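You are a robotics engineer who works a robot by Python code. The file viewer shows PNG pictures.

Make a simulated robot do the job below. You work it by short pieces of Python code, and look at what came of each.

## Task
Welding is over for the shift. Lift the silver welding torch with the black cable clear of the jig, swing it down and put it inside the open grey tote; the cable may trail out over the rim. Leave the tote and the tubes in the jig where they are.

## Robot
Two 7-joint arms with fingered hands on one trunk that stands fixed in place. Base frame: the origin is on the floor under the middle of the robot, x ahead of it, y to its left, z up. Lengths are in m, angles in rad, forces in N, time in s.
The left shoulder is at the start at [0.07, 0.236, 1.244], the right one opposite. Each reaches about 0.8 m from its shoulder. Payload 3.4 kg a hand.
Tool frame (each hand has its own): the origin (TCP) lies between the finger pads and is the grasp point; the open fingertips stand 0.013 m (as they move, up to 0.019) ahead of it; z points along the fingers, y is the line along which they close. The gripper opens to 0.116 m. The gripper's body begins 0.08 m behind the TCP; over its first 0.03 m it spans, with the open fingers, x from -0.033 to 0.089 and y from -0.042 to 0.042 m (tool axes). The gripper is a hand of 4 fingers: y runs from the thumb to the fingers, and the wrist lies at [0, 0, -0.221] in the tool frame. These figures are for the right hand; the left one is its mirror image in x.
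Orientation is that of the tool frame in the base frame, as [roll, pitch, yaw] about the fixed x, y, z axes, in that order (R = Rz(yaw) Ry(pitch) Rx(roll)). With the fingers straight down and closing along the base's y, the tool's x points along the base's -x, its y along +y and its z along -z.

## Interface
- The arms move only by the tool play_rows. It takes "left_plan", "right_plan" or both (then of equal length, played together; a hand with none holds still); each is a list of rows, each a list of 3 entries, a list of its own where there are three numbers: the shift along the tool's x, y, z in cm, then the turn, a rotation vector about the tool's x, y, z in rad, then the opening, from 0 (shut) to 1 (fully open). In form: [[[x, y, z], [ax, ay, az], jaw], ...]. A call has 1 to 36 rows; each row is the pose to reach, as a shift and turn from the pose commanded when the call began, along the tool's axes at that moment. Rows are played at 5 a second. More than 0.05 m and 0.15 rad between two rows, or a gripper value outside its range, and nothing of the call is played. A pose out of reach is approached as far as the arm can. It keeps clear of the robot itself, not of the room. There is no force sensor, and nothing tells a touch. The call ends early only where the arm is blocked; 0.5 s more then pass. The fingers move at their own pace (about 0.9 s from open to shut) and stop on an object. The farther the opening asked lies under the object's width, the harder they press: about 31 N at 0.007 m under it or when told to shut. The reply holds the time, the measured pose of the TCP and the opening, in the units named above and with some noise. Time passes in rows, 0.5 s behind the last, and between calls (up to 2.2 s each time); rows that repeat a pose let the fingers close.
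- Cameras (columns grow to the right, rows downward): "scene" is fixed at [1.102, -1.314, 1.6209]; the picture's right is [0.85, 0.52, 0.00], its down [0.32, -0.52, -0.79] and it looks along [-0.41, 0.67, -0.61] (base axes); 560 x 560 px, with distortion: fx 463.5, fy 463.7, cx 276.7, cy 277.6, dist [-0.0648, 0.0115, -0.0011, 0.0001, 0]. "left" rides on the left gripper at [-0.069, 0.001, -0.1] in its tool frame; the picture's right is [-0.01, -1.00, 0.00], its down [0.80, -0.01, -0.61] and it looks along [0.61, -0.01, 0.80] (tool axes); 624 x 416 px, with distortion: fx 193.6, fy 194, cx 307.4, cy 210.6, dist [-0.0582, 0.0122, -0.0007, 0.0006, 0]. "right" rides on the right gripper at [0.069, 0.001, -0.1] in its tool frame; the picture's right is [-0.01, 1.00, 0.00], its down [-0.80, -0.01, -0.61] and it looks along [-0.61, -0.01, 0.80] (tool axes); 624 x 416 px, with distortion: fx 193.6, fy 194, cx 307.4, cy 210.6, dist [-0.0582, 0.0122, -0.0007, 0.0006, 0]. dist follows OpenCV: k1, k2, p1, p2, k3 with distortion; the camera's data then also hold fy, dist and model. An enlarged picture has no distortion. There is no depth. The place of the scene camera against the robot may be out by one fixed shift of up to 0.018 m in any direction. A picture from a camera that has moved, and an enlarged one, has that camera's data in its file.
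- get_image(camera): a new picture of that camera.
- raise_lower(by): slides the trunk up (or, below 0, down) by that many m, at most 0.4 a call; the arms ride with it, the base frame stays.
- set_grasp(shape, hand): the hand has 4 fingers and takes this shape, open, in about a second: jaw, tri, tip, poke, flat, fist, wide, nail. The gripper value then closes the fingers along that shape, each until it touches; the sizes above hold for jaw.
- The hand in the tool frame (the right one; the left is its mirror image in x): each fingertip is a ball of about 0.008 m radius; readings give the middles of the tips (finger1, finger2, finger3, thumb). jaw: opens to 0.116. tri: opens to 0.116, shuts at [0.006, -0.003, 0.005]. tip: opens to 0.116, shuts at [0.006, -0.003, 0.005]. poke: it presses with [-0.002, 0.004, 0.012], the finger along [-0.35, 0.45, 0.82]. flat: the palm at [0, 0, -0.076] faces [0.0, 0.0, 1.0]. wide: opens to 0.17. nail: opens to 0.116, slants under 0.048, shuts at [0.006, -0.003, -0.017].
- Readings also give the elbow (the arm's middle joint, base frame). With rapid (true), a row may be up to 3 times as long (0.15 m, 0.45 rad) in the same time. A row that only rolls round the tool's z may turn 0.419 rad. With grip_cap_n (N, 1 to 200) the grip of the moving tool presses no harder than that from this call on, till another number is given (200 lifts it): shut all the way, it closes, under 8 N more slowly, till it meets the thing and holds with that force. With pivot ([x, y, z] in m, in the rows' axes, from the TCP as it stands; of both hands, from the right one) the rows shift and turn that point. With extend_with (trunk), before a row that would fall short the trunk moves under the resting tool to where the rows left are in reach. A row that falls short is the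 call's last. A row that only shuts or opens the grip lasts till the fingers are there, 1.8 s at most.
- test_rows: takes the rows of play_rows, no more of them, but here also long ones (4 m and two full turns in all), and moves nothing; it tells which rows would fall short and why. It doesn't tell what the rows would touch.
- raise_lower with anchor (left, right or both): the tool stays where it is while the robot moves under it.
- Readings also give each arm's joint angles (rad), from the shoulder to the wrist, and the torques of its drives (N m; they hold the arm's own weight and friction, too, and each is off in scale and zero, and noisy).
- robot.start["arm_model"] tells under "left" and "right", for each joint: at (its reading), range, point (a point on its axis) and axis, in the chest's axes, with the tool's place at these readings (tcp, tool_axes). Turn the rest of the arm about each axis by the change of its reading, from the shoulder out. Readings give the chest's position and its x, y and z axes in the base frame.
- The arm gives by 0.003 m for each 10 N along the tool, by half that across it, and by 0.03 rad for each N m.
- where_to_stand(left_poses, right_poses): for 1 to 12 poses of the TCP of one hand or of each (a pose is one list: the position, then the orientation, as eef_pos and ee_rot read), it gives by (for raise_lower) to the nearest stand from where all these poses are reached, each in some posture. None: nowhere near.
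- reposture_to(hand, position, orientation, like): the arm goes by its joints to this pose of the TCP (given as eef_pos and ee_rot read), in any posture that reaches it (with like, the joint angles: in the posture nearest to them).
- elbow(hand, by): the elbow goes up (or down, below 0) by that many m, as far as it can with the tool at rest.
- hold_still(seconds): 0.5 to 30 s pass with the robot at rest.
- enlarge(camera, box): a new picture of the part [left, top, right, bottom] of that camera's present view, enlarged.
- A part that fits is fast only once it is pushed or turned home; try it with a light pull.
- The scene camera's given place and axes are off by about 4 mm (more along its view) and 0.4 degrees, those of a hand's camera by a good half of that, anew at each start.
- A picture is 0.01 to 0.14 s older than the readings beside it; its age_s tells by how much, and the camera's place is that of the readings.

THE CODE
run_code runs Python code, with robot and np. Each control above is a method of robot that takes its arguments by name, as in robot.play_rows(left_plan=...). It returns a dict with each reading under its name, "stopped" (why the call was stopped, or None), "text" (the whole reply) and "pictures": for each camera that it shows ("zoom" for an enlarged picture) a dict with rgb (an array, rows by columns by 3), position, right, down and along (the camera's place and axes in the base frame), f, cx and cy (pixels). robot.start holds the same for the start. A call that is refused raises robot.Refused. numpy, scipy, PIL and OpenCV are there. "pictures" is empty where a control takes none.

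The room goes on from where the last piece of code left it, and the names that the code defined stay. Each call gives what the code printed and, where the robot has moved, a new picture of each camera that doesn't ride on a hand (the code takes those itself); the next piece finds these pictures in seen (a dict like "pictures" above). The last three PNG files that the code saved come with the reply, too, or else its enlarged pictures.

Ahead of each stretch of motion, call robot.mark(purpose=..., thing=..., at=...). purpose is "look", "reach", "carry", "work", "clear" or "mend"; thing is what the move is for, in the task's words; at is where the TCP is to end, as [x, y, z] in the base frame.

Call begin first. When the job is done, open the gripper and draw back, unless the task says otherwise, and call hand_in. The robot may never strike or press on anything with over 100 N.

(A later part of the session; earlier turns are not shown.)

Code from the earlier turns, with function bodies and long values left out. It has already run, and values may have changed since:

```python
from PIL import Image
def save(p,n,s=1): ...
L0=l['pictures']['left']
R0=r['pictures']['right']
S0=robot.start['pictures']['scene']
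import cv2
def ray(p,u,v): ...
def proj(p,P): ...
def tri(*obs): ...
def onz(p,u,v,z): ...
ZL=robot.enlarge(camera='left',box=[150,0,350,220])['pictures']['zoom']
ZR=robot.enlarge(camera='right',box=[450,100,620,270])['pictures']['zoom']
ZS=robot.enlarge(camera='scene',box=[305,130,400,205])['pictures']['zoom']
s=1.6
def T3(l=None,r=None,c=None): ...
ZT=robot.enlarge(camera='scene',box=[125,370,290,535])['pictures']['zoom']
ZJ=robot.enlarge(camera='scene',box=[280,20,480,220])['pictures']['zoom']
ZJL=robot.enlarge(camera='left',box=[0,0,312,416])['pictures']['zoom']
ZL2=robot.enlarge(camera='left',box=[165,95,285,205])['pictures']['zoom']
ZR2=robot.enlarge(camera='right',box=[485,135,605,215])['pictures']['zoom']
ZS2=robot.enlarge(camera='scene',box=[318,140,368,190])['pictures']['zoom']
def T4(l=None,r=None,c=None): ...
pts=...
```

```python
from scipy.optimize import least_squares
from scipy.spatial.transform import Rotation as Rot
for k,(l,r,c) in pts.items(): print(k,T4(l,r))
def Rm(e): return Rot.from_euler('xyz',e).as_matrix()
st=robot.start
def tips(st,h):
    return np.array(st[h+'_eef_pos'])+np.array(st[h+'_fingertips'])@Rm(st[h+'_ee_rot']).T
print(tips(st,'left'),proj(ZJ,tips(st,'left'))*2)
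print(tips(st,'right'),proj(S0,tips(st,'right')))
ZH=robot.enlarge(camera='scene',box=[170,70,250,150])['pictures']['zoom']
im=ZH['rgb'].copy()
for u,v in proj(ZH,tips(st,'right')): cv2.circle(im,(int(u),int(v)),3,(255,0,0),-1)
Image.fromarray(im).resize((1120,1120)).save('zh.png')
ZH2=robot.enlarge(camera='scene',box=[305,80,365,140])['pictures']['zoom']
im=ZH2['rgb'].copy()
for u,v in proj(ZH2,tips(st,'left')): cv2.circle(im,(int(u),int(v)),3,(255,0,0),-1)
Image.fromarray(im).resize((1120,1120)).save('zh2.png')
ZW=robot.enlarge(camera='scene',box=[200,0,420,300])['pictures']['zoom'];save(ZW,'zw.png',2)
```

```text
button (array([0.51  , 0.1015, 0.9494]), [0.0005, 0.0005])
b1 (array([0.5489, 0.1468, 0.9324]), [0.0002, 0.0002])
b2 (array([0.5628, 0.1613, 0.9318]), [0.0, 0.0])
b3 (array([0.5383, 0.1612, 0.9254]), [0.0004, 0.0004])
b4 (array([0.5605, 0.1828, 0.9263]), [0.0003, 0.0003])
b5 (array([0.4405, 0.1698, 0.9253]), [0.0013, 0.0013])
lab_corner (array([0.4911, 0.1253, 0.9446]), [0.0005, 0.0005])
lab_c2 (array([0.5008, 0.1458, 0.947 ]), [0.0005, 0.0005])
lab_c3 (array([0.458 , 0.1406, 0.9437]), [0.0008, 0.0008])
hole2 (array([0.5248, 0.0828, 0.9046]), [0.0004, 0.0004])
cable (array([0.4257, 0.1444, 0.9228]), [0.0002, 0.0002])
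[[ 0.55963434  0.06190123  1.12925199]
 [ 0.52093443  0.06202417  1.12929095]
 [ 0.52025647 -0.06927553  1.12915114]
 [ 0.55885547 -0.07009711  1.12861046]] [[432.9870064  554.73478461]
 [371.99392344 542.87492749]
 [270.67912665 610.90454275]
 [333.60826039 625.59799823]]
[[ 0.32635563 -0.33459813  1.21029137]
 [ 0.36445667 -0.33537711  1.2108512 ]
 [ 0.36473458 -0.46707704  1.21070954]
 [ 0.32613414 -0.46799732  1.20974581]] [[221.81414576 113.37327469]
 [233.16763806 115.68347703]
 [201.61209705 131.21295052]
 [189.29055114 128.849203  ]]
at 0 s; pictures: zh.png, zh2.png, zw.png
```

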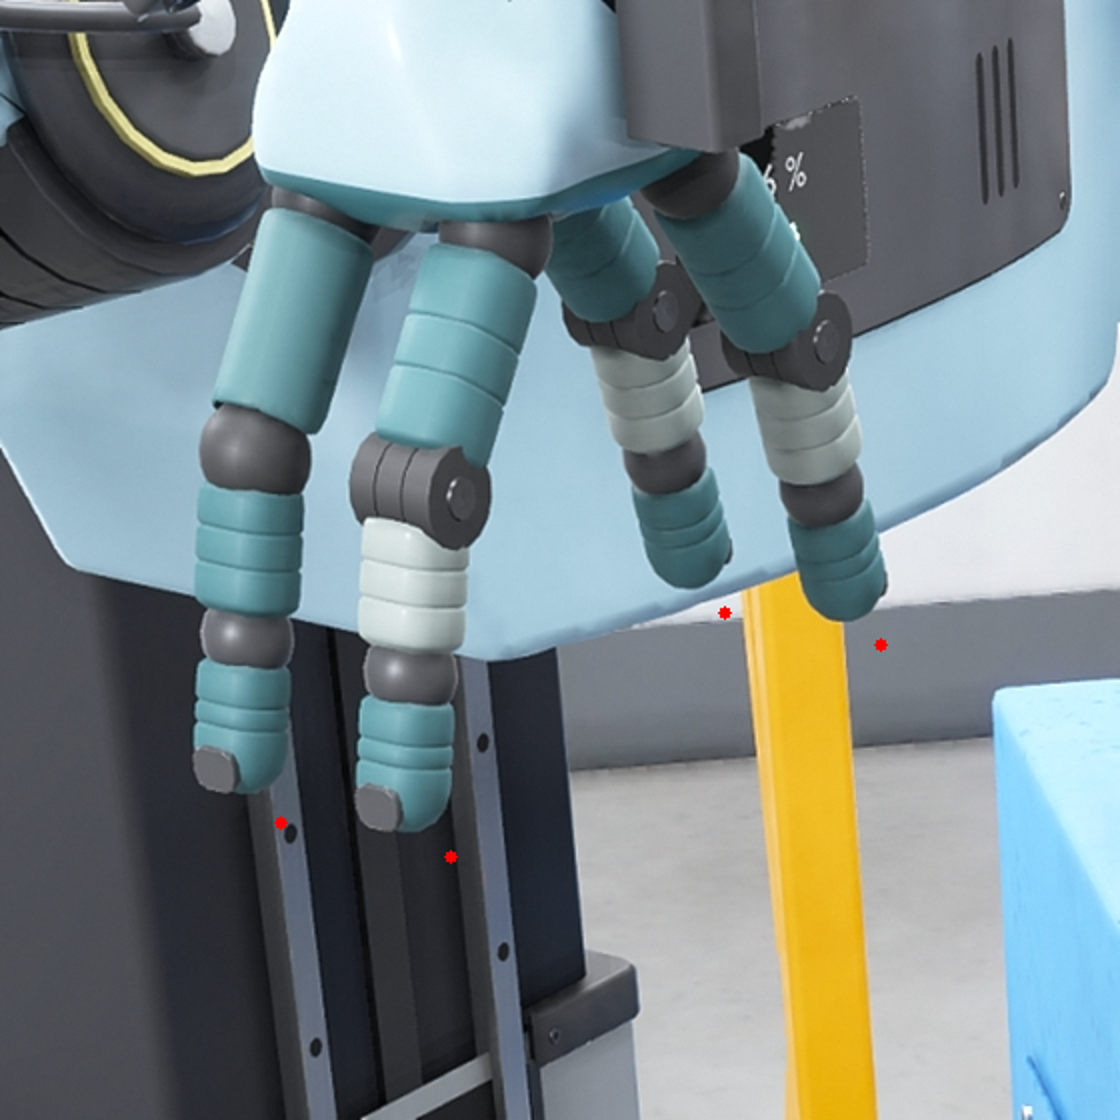

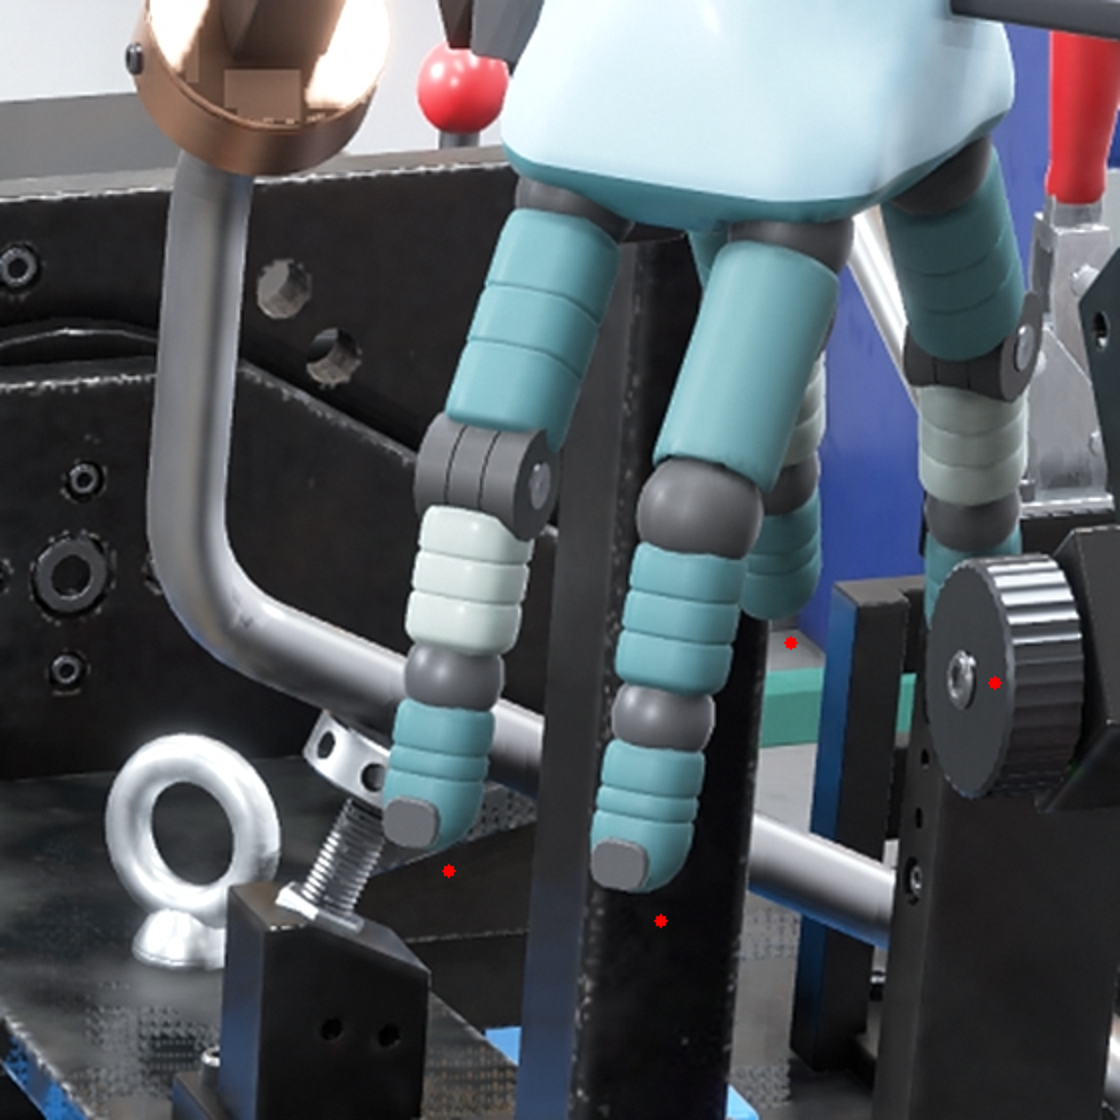

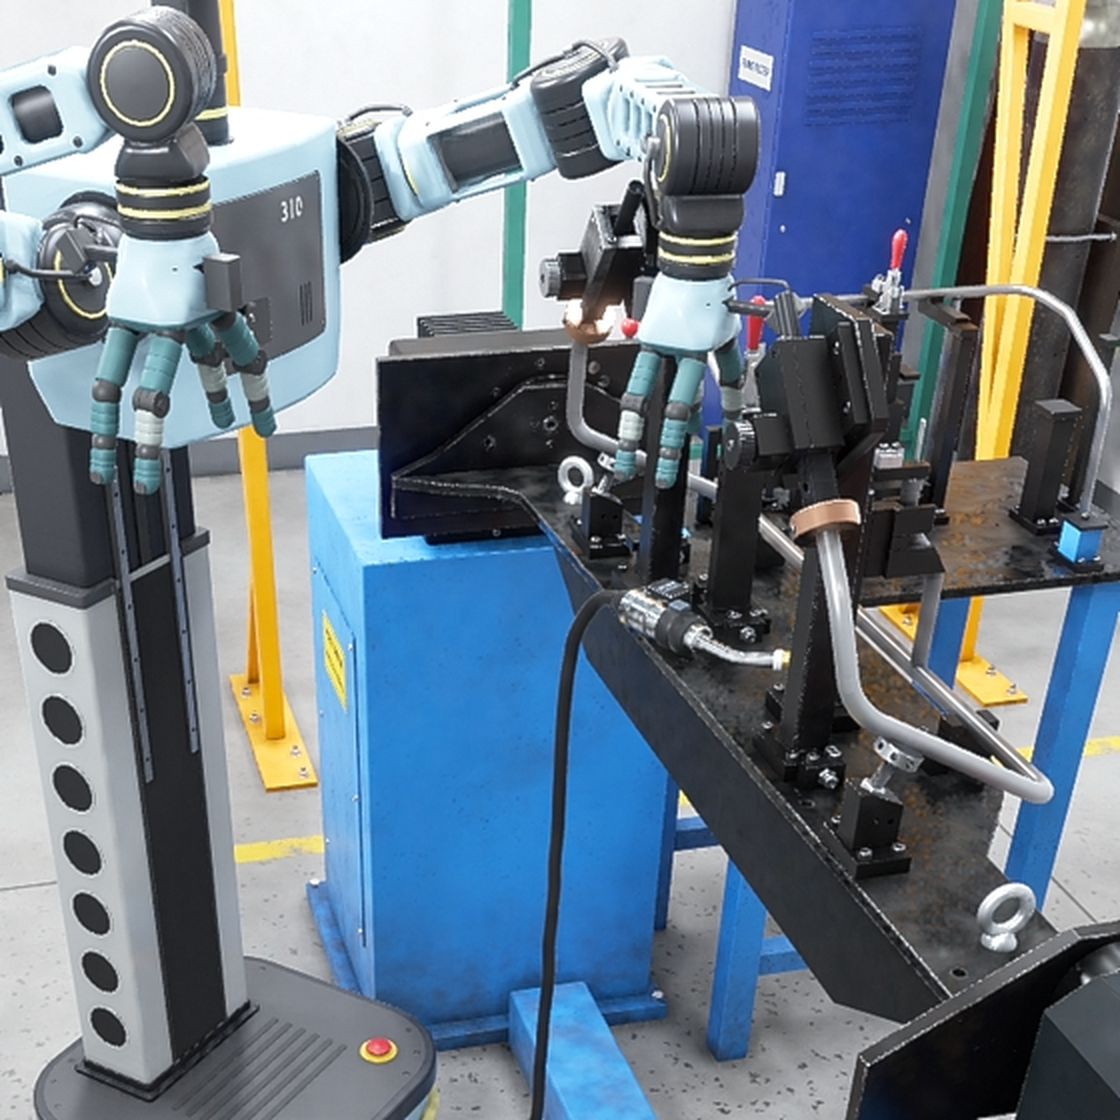

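```python
obs=[]
tr=tips(st,'right');tl=tips(st,'left')
for P,uv in zip(tr,[(683,553),(838,586),(403,794),(242,756)]): obs.append((ZH,P,np.array(uv)/2))
for P,uv in zip(tl[1:],[(780,583),(430,812),(640,850)]): obs.append((ZH2,P,np.array(uv)/2))
for k,(l,r,c) in pts.items(): obs.append((ZS2,T4(l,r)[0],np.array(c)/2))
def corr(p,x):
    q=dict(p);R=Rot.from_rotvec(x[3:]).as_matrix()
    q['position']=np.array(p['position'])+x[:3]
    for k in('right','down','along'): q[k]=R@p[k]
    return q
def res(x):
    r=[(proj(corr(p,x),P)[0]-uv)/p['f']*1.5/0.0015 for p,P,uv in obs]
    return np.r_[np.concatenate(r),x[:3]/0.012,x[3:]/0.005]
sol=least_squares(res,np.zeros(6));XC=sol.x;print(XC.round(4),np.abs(sol.fun).max())
cS=lambda p:corr(p,XC)
S0c,ZWc,ZJc,ZSc,ZS2c,ZTc=map(cS,(S0,ZW,ZJ,ZS,ZS2,ZT))
zb=0.903
print('edge L',[onz(ZL,u/1.6,v/1.6,zb) for u,v in[(878,0),(700,222),(540,425)]])
print('edge S',[onz(ZWc,u/2,v/2,zb) for u,v in[(392,482),(510,492),(560,545),(700,725),(940,990)]])
print('post2 base',[onz(ZS2c,u/2,v/2,0.92) for u,v in[(725,420),(765,470),(1005,445)]],[onz(ZL2,u/2,v/2,0.92) for u,v in[(270,190),(460,335),(415,395)]])
print('post2 plate',[onz(ZL2,u/2,v/2,0.917) for u,v in[(448,420),(556,265),(280,42)]])
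print('post1 base',[onz(ZS2c,u/2,v/2,0.92) for u,v in[(315,220),(385,300),(580,285)]],[onz(ZR2,u/2,v/2,0.92) for u,v in[(1170,120),(930,240),(935,345)]])
print('post3 base',[onz(ZSc,u/1.6,v/1.6,0.92) for u,v in[(615,710),(660,748),(750,735)]])
print('pedestal floor',[onz(ZWc,u/2,v/2,0.02) for u,v in[(375,1010),(650,995),(325,890)]])
for z in (0.7,0.75,0.8,0.85): print('ped top',z,[onz(ZWc,u/2,v/2,z) for u,v in[(362,563),(305,458)]])
print('endplate',[onz(ZWc,u/2,v/2,z) for u,v,z in[(378,358,1.05),(378,358,1.0),(382,537,0.82),(382,537,0.85)]])
print('tote',[onz(ZTc,u/1.6,v/1.6,0.17) for u,v in[(418,70),(778,200),(500,718),(93,535)]])
print(tri((L0,791/2,180/2),(R0,603/2,242/2),(S0c,268,408)))
print(tri((L0,960/2,162/2),(R0,470/2,265/2),(S0c,217,503)))
print(tri((L0,921/2,283/2),(R0,431/2,150/2),(S0c,141,468)))
print(tri((L0,783/2,298/2),(R0,583/2,116/2),(S0c,201,384)))
print('cable floor',[onz(R0,u/2,v/2,0.01) for u,v in[(795,176),(700,240),(600,320),(520,405)]])
print('cable floor S',[onz(S0c,u,v,0.01) for u,v in[(300,348),(310,400),(330,465),(350,535)]])
```

```text
[-0.0034  0.0093 -0.0149  0.0021 -0.0028 -0.0016] 1.4675512495634608
edge L [array([ 0.6809, -0.0852,  0.903 ]), array([ 0.6087, -0.0163,  0.903 ]), array([0.5122, 0.0743, 0.903 ])]
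edge S [array([0.0325, 0.3421, 0.903 ]), array([0.1658, 0.3872, 0.903 ]), array([0.2904, 0.277 , 0.903 ]), array([ 0.5931, -0.0247,  0.903 ]), array([ 0.9029, -0.3007,  0.903 ])]
post2 base [array([0.5017, 0.1837, 0.92  ]), array([0.5154, 0.1691, 0.92  ]), array([0.5444, 0.1988, 0.92  ])] [array([0.5448, 0.1963, 0.92  ]), array([0.516 , 0.1666, 0.92  ]), array([0.5027, 0.1811, 0.92  ])]
post2 plate [array([0.4959, 0.1773, 0.917 ]), array([0.53  , 0.1427, 0.917 ]), array([0.5711, 0.1851, 0.917 ])]
post1 base [array([0.4085, 0.2226, 0.92  ]), array([0.4333, 0.1983, 0.92  ]), array([0.4583, 0.2213, 0.92  ])] [array([0.4096, 0.2267, 0.92  ]), array([0.436 , 0.1983, 0.92  ]), array([0.4615, 0.2218, 0.92  ])]
post3 base [array([ 0.6714, -0.0394,  0.92  ]), array([ 0.6943, -0.0564,  0.92  ]), array([ 0.7163, -0.0321,  0.92  ])]
pedestal floor [array([-0.0767,  0.4436,  0.02  ]), array([0.2711, 0.7055, 0.02  ]), array([-0.3373,  0.6857,  0.02  ])]
ped top 0.7 [array([-0.142 ,  0.5339,  0.7   ]), array([-0.447 ,  0.8343,  0.7   ])]
ped top 0.75 [array([-0.0735,  0.4324,  0.75  ]), array([-0.3617,  0.7163,  0.75  ])]
ped top 0.8 [array([-0.005 ,  0.3309,  0.8   ]), array([-0.2764,  0.5982,  0.8   ])]
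ped top 0.85 [array([0.0634, 0.2295, 0.85  ]), array([-0.1911,  0.4802,  0.85  ])]
endplate [array([0.0336, 0.3149, 1.05  ]), array([-0.0621,  0.4606,  1.    ]), array([-0.0015,  0.3708,  0.82  ]), array([0.0405, 0.3068, 0.85  ])]
tote [array([ 0.2363, -0.4626,  0.17  ]), array([ 0.5273, -0.4194,  0.17  ]), array([ 0.5827, -0.8142,  0.17  ]), array([ 0.2956, -0.8571,  0.17  ])]
(array([ 0.5261, -0.4273,  0.1743]), [0.004, 0.0064, 0.003])
(array([ 0.5808, -0.8147,  0.178 ]), [0.0023, 0.0017, 0.0039])
(array([ 0.2986, -0.8531,  0.1802]), [0.0035, 0.0019, 0.0018])
(array([ 0.2442, -0.4727,  0.1826]), [0.0024, 0.0026, 0.0048])
cable floor [array([0.3784, 0.1274, 0.01  ]), array([ 0.5569, -0.1318,  0.01  ]), array([ 0.8217, -0.4559,  0.01  ]), array([ 1.1849, -0.7974,  0.01  ])]
cable floor S [array([0.4068, 0.0427, 0.01  ]), array([ 0.589 , -0.1959,  0.01  ]), array([ 0.794 , -0.4187,  0.01  ]), array([ 0.9653, -0.6122,  0.01  ])]
at 0 s; pictures: none, as the robot has not moved
```

```python
ZR3=robot.enlarge(camera='right',box=[380,216,624,416])['pictures']['zoom'];save(ZR3,'zr.png',2)
ZL3=robot.enlarge(camera='left',box=[0,170,240,416])['pictures']['zoom'];save(ZL3,'zl.png',2)
O=np.array([0.4257,0.1444,0.925]);ang=np.radians(-24.7)
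A=np.array([np.cos(ang),np.sin(ang),0]);B=np.array([-A[1],A[0],0])
def ortho(p,z,s0=-0.03,s1=0.17,t0=-0.06,t1=0.10,res=6000):
    ss=np.arange(s0,s1,1/res);tt=np.arange(t1,t0,-1/res)
    S,T=np.meshgrid(ss,tt);P=O+S[...,None]*A+T[...,None]*B;P[...,2]=z
    uv=proj(p,P.reshape(-1,3)).reshape(*S.shape,2).astype(np.float32)
    im=cv2.remap(p['rgb'],uv[...,0],uv[...,1],cv2.INTER_CUBIC)
    im=(255*(im/255.)**0.7).astype(np.uint8)
    for s_ in np.arange(np.ceil(s0*50)/50,s1,0.02):
        x=int((s_-s0)*res);cv2.line(im,(x,0),(x,im.shape[0]),(255,255,0),1);cv2.putText(im,'%.2f'%s_,(x+2,15),0,0.5,(255,255,0))
    for t_ in np.arange(np.ceil(t0*50)/50,t1,0.02):
        y=int((t1-t_)*res);cv2.line(im,(0,y),(im.shape[1],y),(255,255,0),1);cv2.putText(im,'%.2f'%t_,(2,y-2),0,0.5,(255,255,0))
    return im
Image.fromarray(ortho(ZL2,0.925)).save('o.png')
```

```text
at 0 s; pictures: zr.png, zl.png, o.png
```

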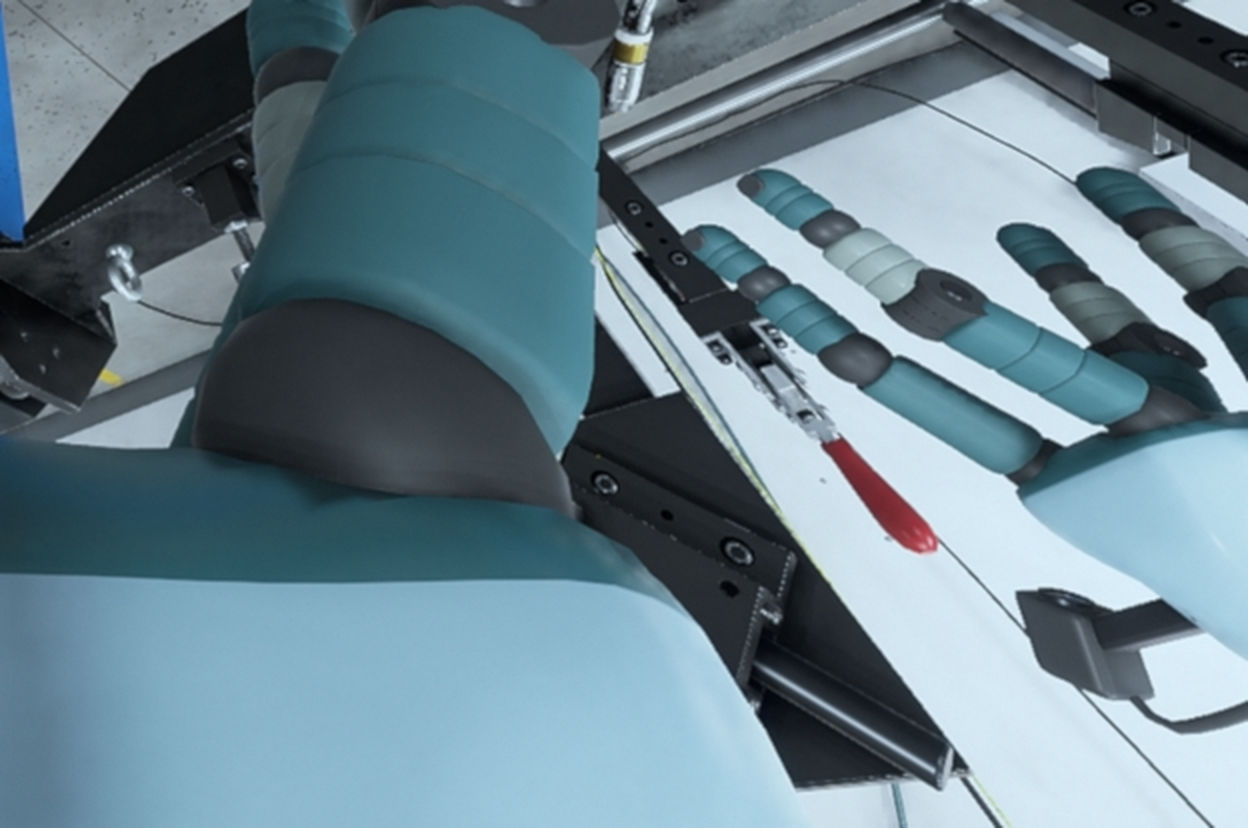

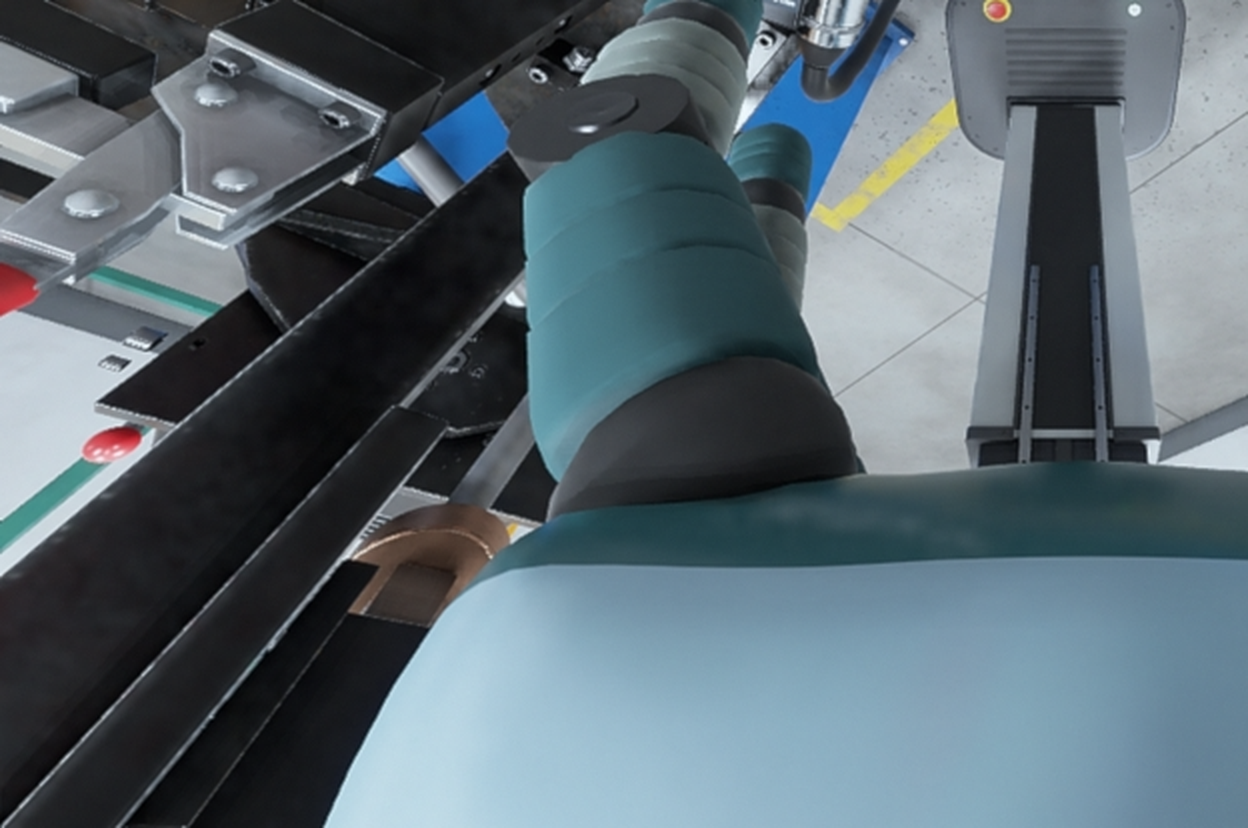

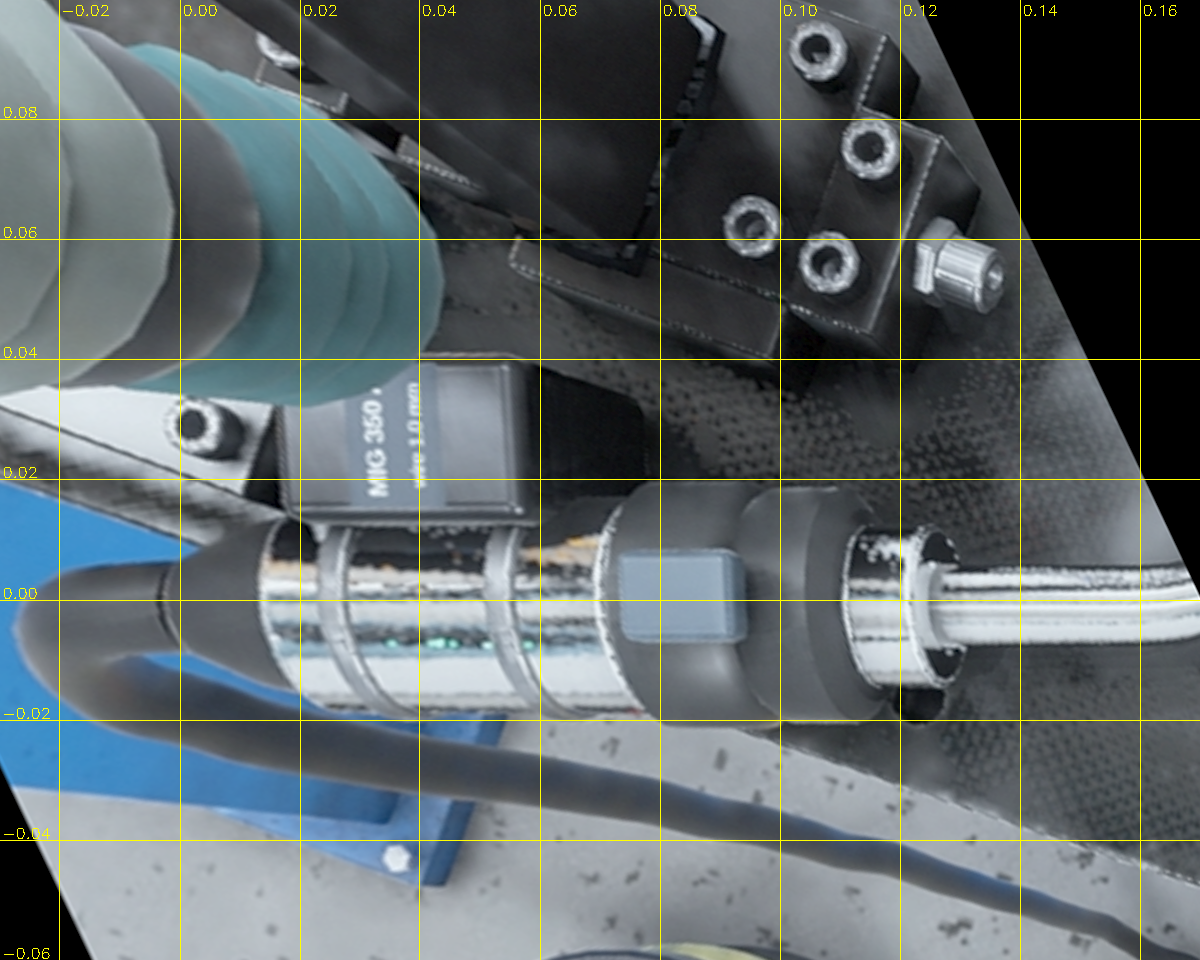

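```python
U=np.array([0.727,-0.686,0]);U/=np.linalg.norm(U);N=np.array([-U[1],U[0],0])
def un(P): P=np.array(P);return np.array([P@U,P@N,P[2]]).round(3)
def show(n,r): print(n,r[0],r[1],'un',un(r[0]))
show('rod3',tri((ZR3,945/2,768/2),(ZJc,505/2,333/2)))
show('plate3',tri((ZR3,968/2,772/2),(ZJc,548/2,330/2)))
show('ring1',tri((ZL3,432/2,545/2),(ZJc,212/2,378/2)))
show('redball',tri((ZL3,110/2,445/2),(ZJc,273/2,378/2)))
show('redhandle',tri((ZR3,930/2,545/2),(ZJc,463/2,335/2)))
def onn(p,u,v,n):
    o,d=ray(p,u,v);return (o+d*(n-o@N)/(d@N)).round(4)
def onu(p,u,v,n):
    o,d=ray(p,u,v);return (o+d*(n-o@U)/(d@U)).round(4)
print('posts',[un(x) for x in([0.5154,0.1691,0],[0.5017,0.1837,0],[0.5444,0.1988,0],[0.4085,0.2226,0],[0.4333,0.1983,0],[0.4583,0.2213,0],[0.6714,-0.0394,0],[0.6943,-0.0564,0],[0.7163,-0.0321,0])])
print('post2 top',un(onu(ZL3,443/2,80/2,0.259)),un(onu(ZL3,385/2,115/2,0.259)),un(onu(ZL3,20/2,285/2,0.25)))
for n in (0.36,0.38,0.40,0.42,0.44):
    print(n,'knob3',un(onn(ZJc,428/2,552/2,n)),'knob1',un(onn(ZJc,147/2,305/2,n)),'ring3',un(onn(ZJc,565/2,665/2,n)),'bend3',un(onn(ZJc,610/2,940/2,n)))
print('nozzle',onz(ZL,400/1.6,0,0.935),tri((ZR,402/1.6,552/1.6),(ZSc,800/1.6,517/1.6)),onz(ZSc,843/1.6,518/1.6,0.935))
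print('white',tri((ZL,481/1.6,182/1.6),(ZR,415/1.6,484/1.6),(ZSc,615/1.6,514/1.6)))
print('post3 plate',[onz(ZL,u/1.6,v/1.6,0.917) for u,v in[(582,160),(455,10),(683,12),(750,103)]])
ZK=robot.enlarge(camera='scene',box=[335,65,435,165])['pictures']['zoom'];save(ZK,'zk.png',2);ZKc=cS(ZK)
ZK1=robot.enlarge(camera='scene',box=[250,35,350,150])['pictures']['zoom'];save(ZK1,'zk1.png',2);ZK1c=cS(ZK1)
ZB=robot.enlarge(camera='scene',box=[50,0,330,360])['pictures']['zoom'];save(ZB,'zb.png',2);ZBc=cS(ZB)
```

```text
rod3 [ 0.639  -0.0674  1.2781] [0.0, 0.0] un [0.511 0.39  1.278]
plate3 [ 0.6535 -0.0473  1.2774] [0.0002, 0.0002] un [0.508 0.414 1.277]
ring1 [0.3178 0.2592 1.1366] [0.0003, 0.0003] un [0.053 0.407 1.137]
redball [0.172 0.664 1.026] [0.0032, 0.0032] un [-0.331  0.601  1.026]
redhandle [ 0.6049 -0.0395  1.2459] [0.0202, 0.0202] un [0.467 0.386 1.246]
posts [array([0.259, 0.477, 0.   ]), array([0.239, 0.478, 0.   ]), array([0.26 , 0.518, 0.   ]), array([0.144, 0.442, 0.   ]), array([0.179, 0.442, 0.   ]), array([0.181, 0.475, 0.   ]), array([0.515, 0.432, 0.   ]), array([0.544, 0.435, 0.   ]), array([0.543, 0.468, 0.   ])]
post2 top [0.259 0.48  1.089] [0.259 0.48  1.106] [0.25  0.492 1.162]
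0.36 knob3 [0.514 0.36  1.175] knob1 [0.05  0.36  1.184] ring3 [0.674 0.36  1.175] bend3 [0.755 0.36  1.075]
0.38 knob3 [0.472 0.38  1.16 ] knob1 [-0.009  0.38   1.169] ring3 [0.638 0.38  1.16 ] bend3 [0.722 0.38  1.056]
0.4 knob3 [0.429 0.4   1.144] knob1 [-0.068  0.4    1.153] ring3 [0.601 0.4   1.144] bend3 [0.688 0.4   1.037]
0.42 knob3 [0.387 0.42  1.128] knob1 [-0.128  0.42   1.138] ring3 [0.564 0.42  1.129] bend3 [0.654 0.42  1.018]
0.44 knob3 [0.344 0.44  1.113] knob1 [-0.187  0.44   1.123] ring3 [0.527 0.44  1.113] bend3 [0.62  0.44  0.998]
nozzle [0.6723 0.0968 0.935 ] (array([0.6839, 0.0942, 0.9411]), [0.0018, 0.0018]) [0.694  0.1104 0.935 ]
white (array([0.622 , 0.0777, 0.9326]), [0.0008, 0.0011, 0.001])
post3 plate [array([0.6299, 0.0368, 0.917 ]), array([0.6736, 0.0822, 0.917 ]), array([ 0.674 , -0.0065,  0.917 ]), array([ 0.6488, -0.0351,  0.917 ])]
at 0 s; pictures: zk.png, zk1.png, zb.png
```

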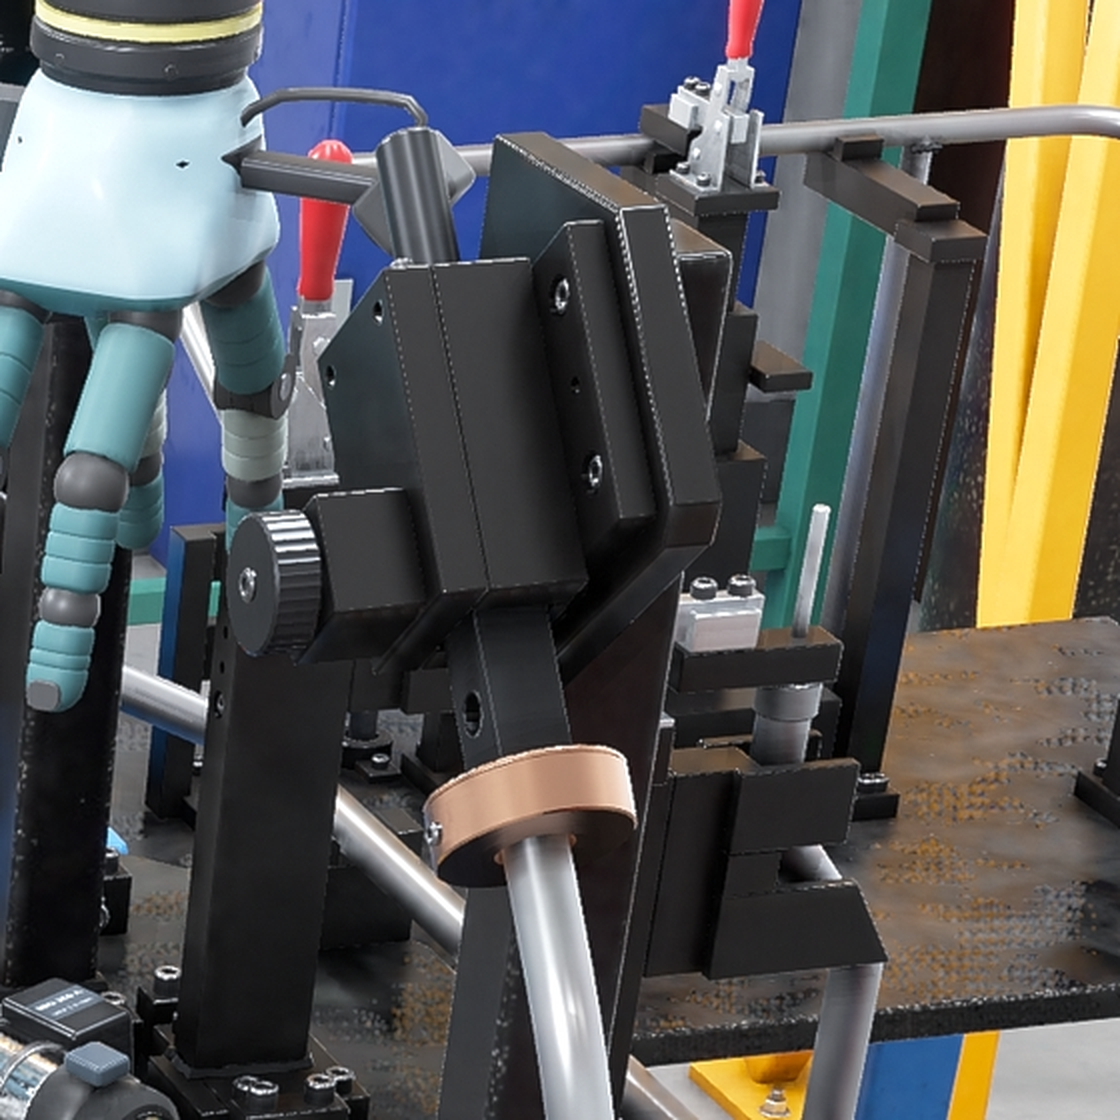

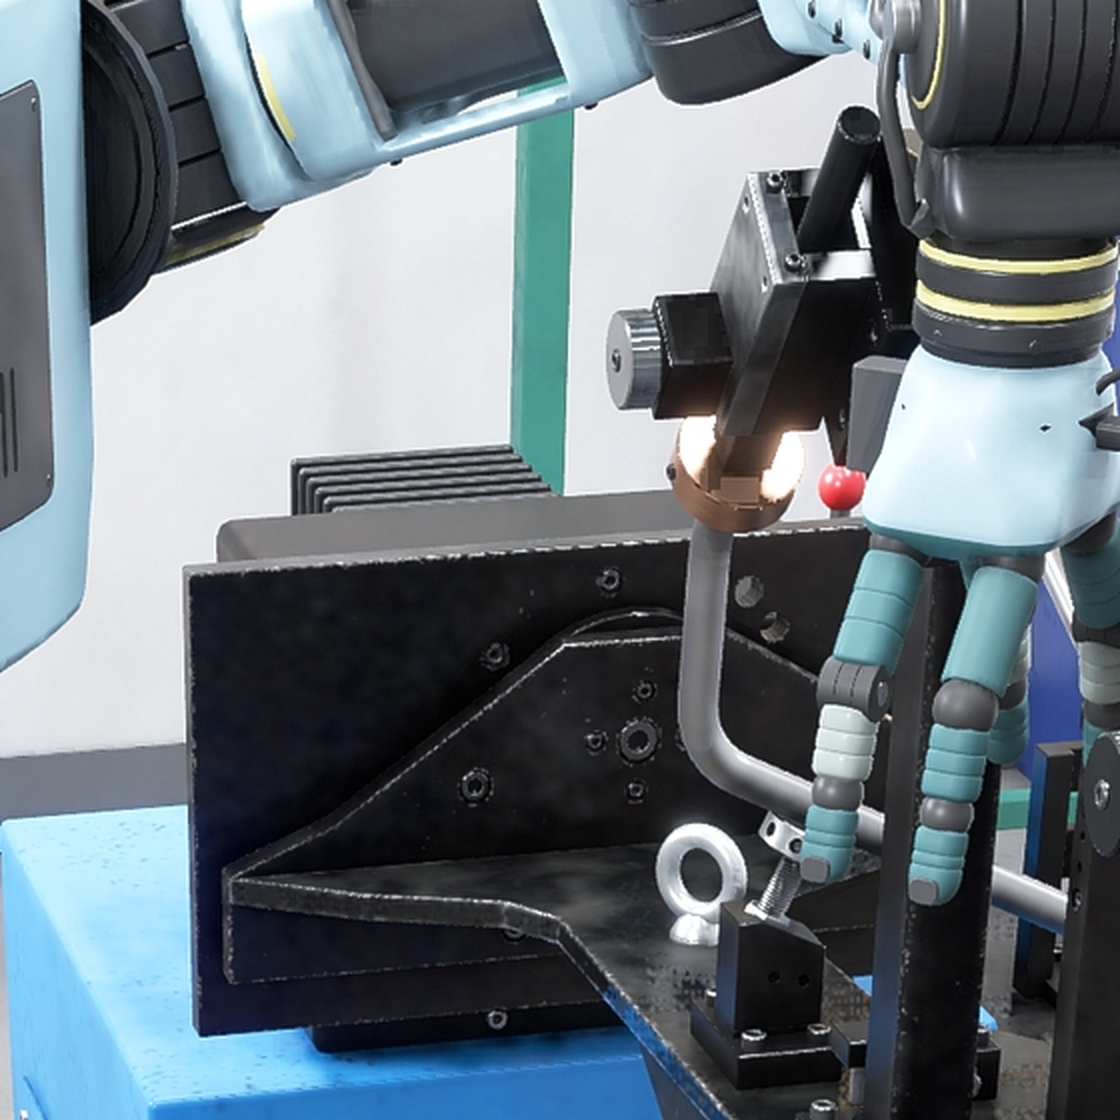

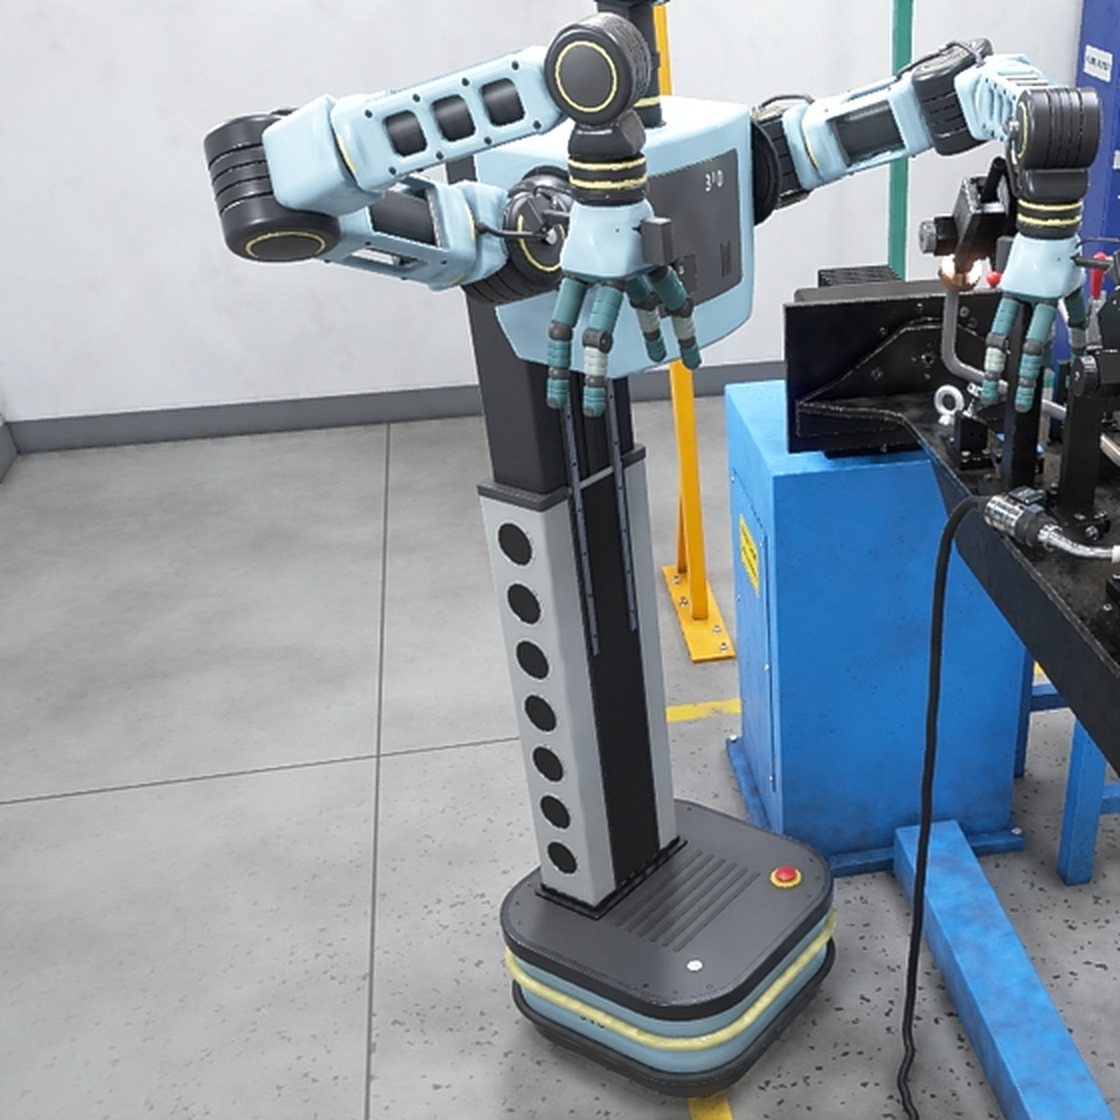

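```python
AM=robot.start['arm_model'];CP=np.array(st['chest position']);CA=np.array(st['chest axes']).T
def fk(h,q,dz=0):
    m=AM[h];R=np.eye(3);t=np.zeros(3);P=[];AX=[]
    for i in range(7):
        p=np.array(m['point'][i]);a=np.array(m['axis'][i]);a=a/np.linalg.norm(a)
        P.append(R@p+t);AX.append(R@a)
        Ri=Rot.from_rotvec(a*(q[i]-m['at'][i])).as_matrix()
        t=R@(p-Ri@p)+t;R=R@Ri
    tcp=R@np.array(m['tcp'])+t
    Rt=R@np.array(m['tool_axes']).T
    c=CP+[0,0,dz]
    return CA@tcp+c,CA@Rt,np.array(P)@CA.T+c,np.array(AX)@CA.T
for h in('left','right'):
    p,R,P,_=fk(h,st[h+'_joint angles']);print(p.round(4),Rot.from_matrix(R).as_euler('xyz').round(3),P.round(3))
def ik(h,q,p,R,dz=0,it=60):
    q=np.array(q,float);rg=np.array(AM[h]['range'])
    for _ in range(it):
        p0,R0_,P,AX=fk(h,q,dz)
        e=np.r_[p-p0,Rot.from_matrix(R@R0_.T).as_rotvec()*0.3]
        if np.linalg.norm(e)<1e-4:break
        J=np.vstack([np.cross(AX,p0-P).T,AX.T*0.3])
        free=np.ones(7,bool)
        for _2 in range(3):
            Jf=J*free;dq=Jf.T@np.linalg.solve(Jf@Jf.T+1e-4*np.eye(6),e)
            bad=((q+dq<rg[:,0]+0.02)|(q+dq>rg[:,1]-0.02))&free
            if not bad.any():break
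            free&=~bad
        q=np.clip(q+dq*min(1,0.2/max(1e-9,np.abs(dq).max())),rg[:,0],rg[:,1])
    return q,np.linalg.norm(e)
print('head3',[un(onn(ZKc,u/2,v/2,n)) for u,v,n in[(318,360,0.372),(385,265,0.372),(445,590,0.372),(375,670,0.372),(500,135,0.414),(625,210,0.414),(248,580,0.335)]])
print('head1',[un(onn(ZK1c,u/2,v/2,n)) for u,v,n in[(858,125,0.39),(750,172,0.372),(775,285,0.372),(718,430,0.372),(615,357,0.335),(615,357,0.345)]])
print('endplate',[un(onu(ZK1c,u/2,v/2,uu)) for u,v,uu in[(185,568,-0.215),(198,1033,-0.215),(185,568,-0.235),(228,878,-0.21)]],un(onz(ZK1c,228/2,878/2,0.903)),onz(ZK1c,228/2,878/2,0.903),onz(ZK1c,505/2,902/2,0.903),onz(ZK1c,555/2,917/2,0.903))
print('tote bottom',[onz(ZTc,u/1.6,v/1.6,0.005) for u,v in[(445,235),(695,328),(230,570)]],[onz(ZTc,u/1.6,v/1.6,0.0) for u,v in[(170,668),(515,828),(758,375)]])
print('tote rim inner',[onz(ZTc,u/1.6,v/1.6,0.175) for u,v in[(421,84),(760,205),(497,697),(113,525)]])
print('base',tri((R0,865/2,55/2),(L0,569/2,341/2),(ZBc,786/2,875/2)),tri((R0,749/2,53/2),(L0,655/2,341/2),(ZBc,695/2,966/2)))
print('vert tube',tri((ZL,108/1.6,272/1.6),(ZR,715/1.6,460/1.6),(ZJc,700/2,878/2)))
```

```text
[ 0.5395 -0.003   1.1353] [-3.141e+00  3.000e-03 -3.140e+00] [[ 0.071  0.169  1.244]
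 [ 0.071  0.236  1.244]
 [ 0.148  0.239  1.273]
 [ 0.33   0.218  1.335]
 [ 0.411  0.159  1.349]
 [ 0.539 -0.003  1.357]
 [ 0.539 -0.003  1.302]]
[ 0.3425 -0.3996  1.2163] [-3.14  -0.    -3.141] [[ 0.071 -0.169  1.244]
 [ 0.071 -0.236  1.244]
 [ 0.063 -0.314  1.27 ]
 [ 0.069 -0.493  1.342]
 [ 0.161 -0.48   1.382]
 [ 0.343 -0.399  1.438]
 [ 0.343 -0.399  1.383]]
head3 [array([0.51 , 0.372, 1.228]), array([0.54 , 0.372, 1.258]), array([0.594, 0.372, 1.198]), array([0.562, 0.372, 1.168]), array([0.509, 0.414, 1.278]), array([0.577, 0.414, 1.278]), array([0.562, 0.335, 1.193])]
head1 [array([0.199, 0.39 , 1.29 ]), array([0.147, 0.372, 1.267]), array([0.178, 0.372, 1.238]), array([0.129, 0.372, 1.178]), array([0.12 , 0.335, 1.203]), array([0.09 , 0.345, 1.195])]
endplate [array([-0.215,  0.256,  1.043]), array([-0.215,  0.258,  0.836]), array([-0.235,  0.26 ,  1.037]), array([-0.21 ,  0.272,  0.908])] [-0.224  0.275  0.903] [0.0261 0.3539 0.903 ] [0.1481 0.3943 0.903 ] [0.1763 0.3899 0.903 ]
tote bottom [array([ 0.2579, -0.4817,  0.005 ]), array([ 0.47  , -0.4479,  0.005 ]), array([ 0.3024, -0.7747,  0.005 ])] [array([ 0.3127, -0.8456,  0.    ]), array([ 0.5723, -0.8067,  0.    ]), array([ 0.53  , -0.4536,  0.    ])]
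tote rim inner [array([ 0.2495, -0.4746,  0.175 ]), array([ 0.5207, -0.4327,  0.175 ]), array([ 0.5754, -0.807 ,  0.175 ]), array([ 0.3042, -0.8473,  0.175 ])]
base (array([0.1405, 0.1201, 0.2542]), [0.0016, 0.0034, 0.0045]) (array([ 0.1386, -0.1188,  0.2449]), [0.0011, 0.0029, 0.0039])
vert tube (array([0.6339, 0.3457, 0.8553]), [0.0555, 0.0352, 0.0503])
at 0 s; pictures: none, as the robot has not moved
```

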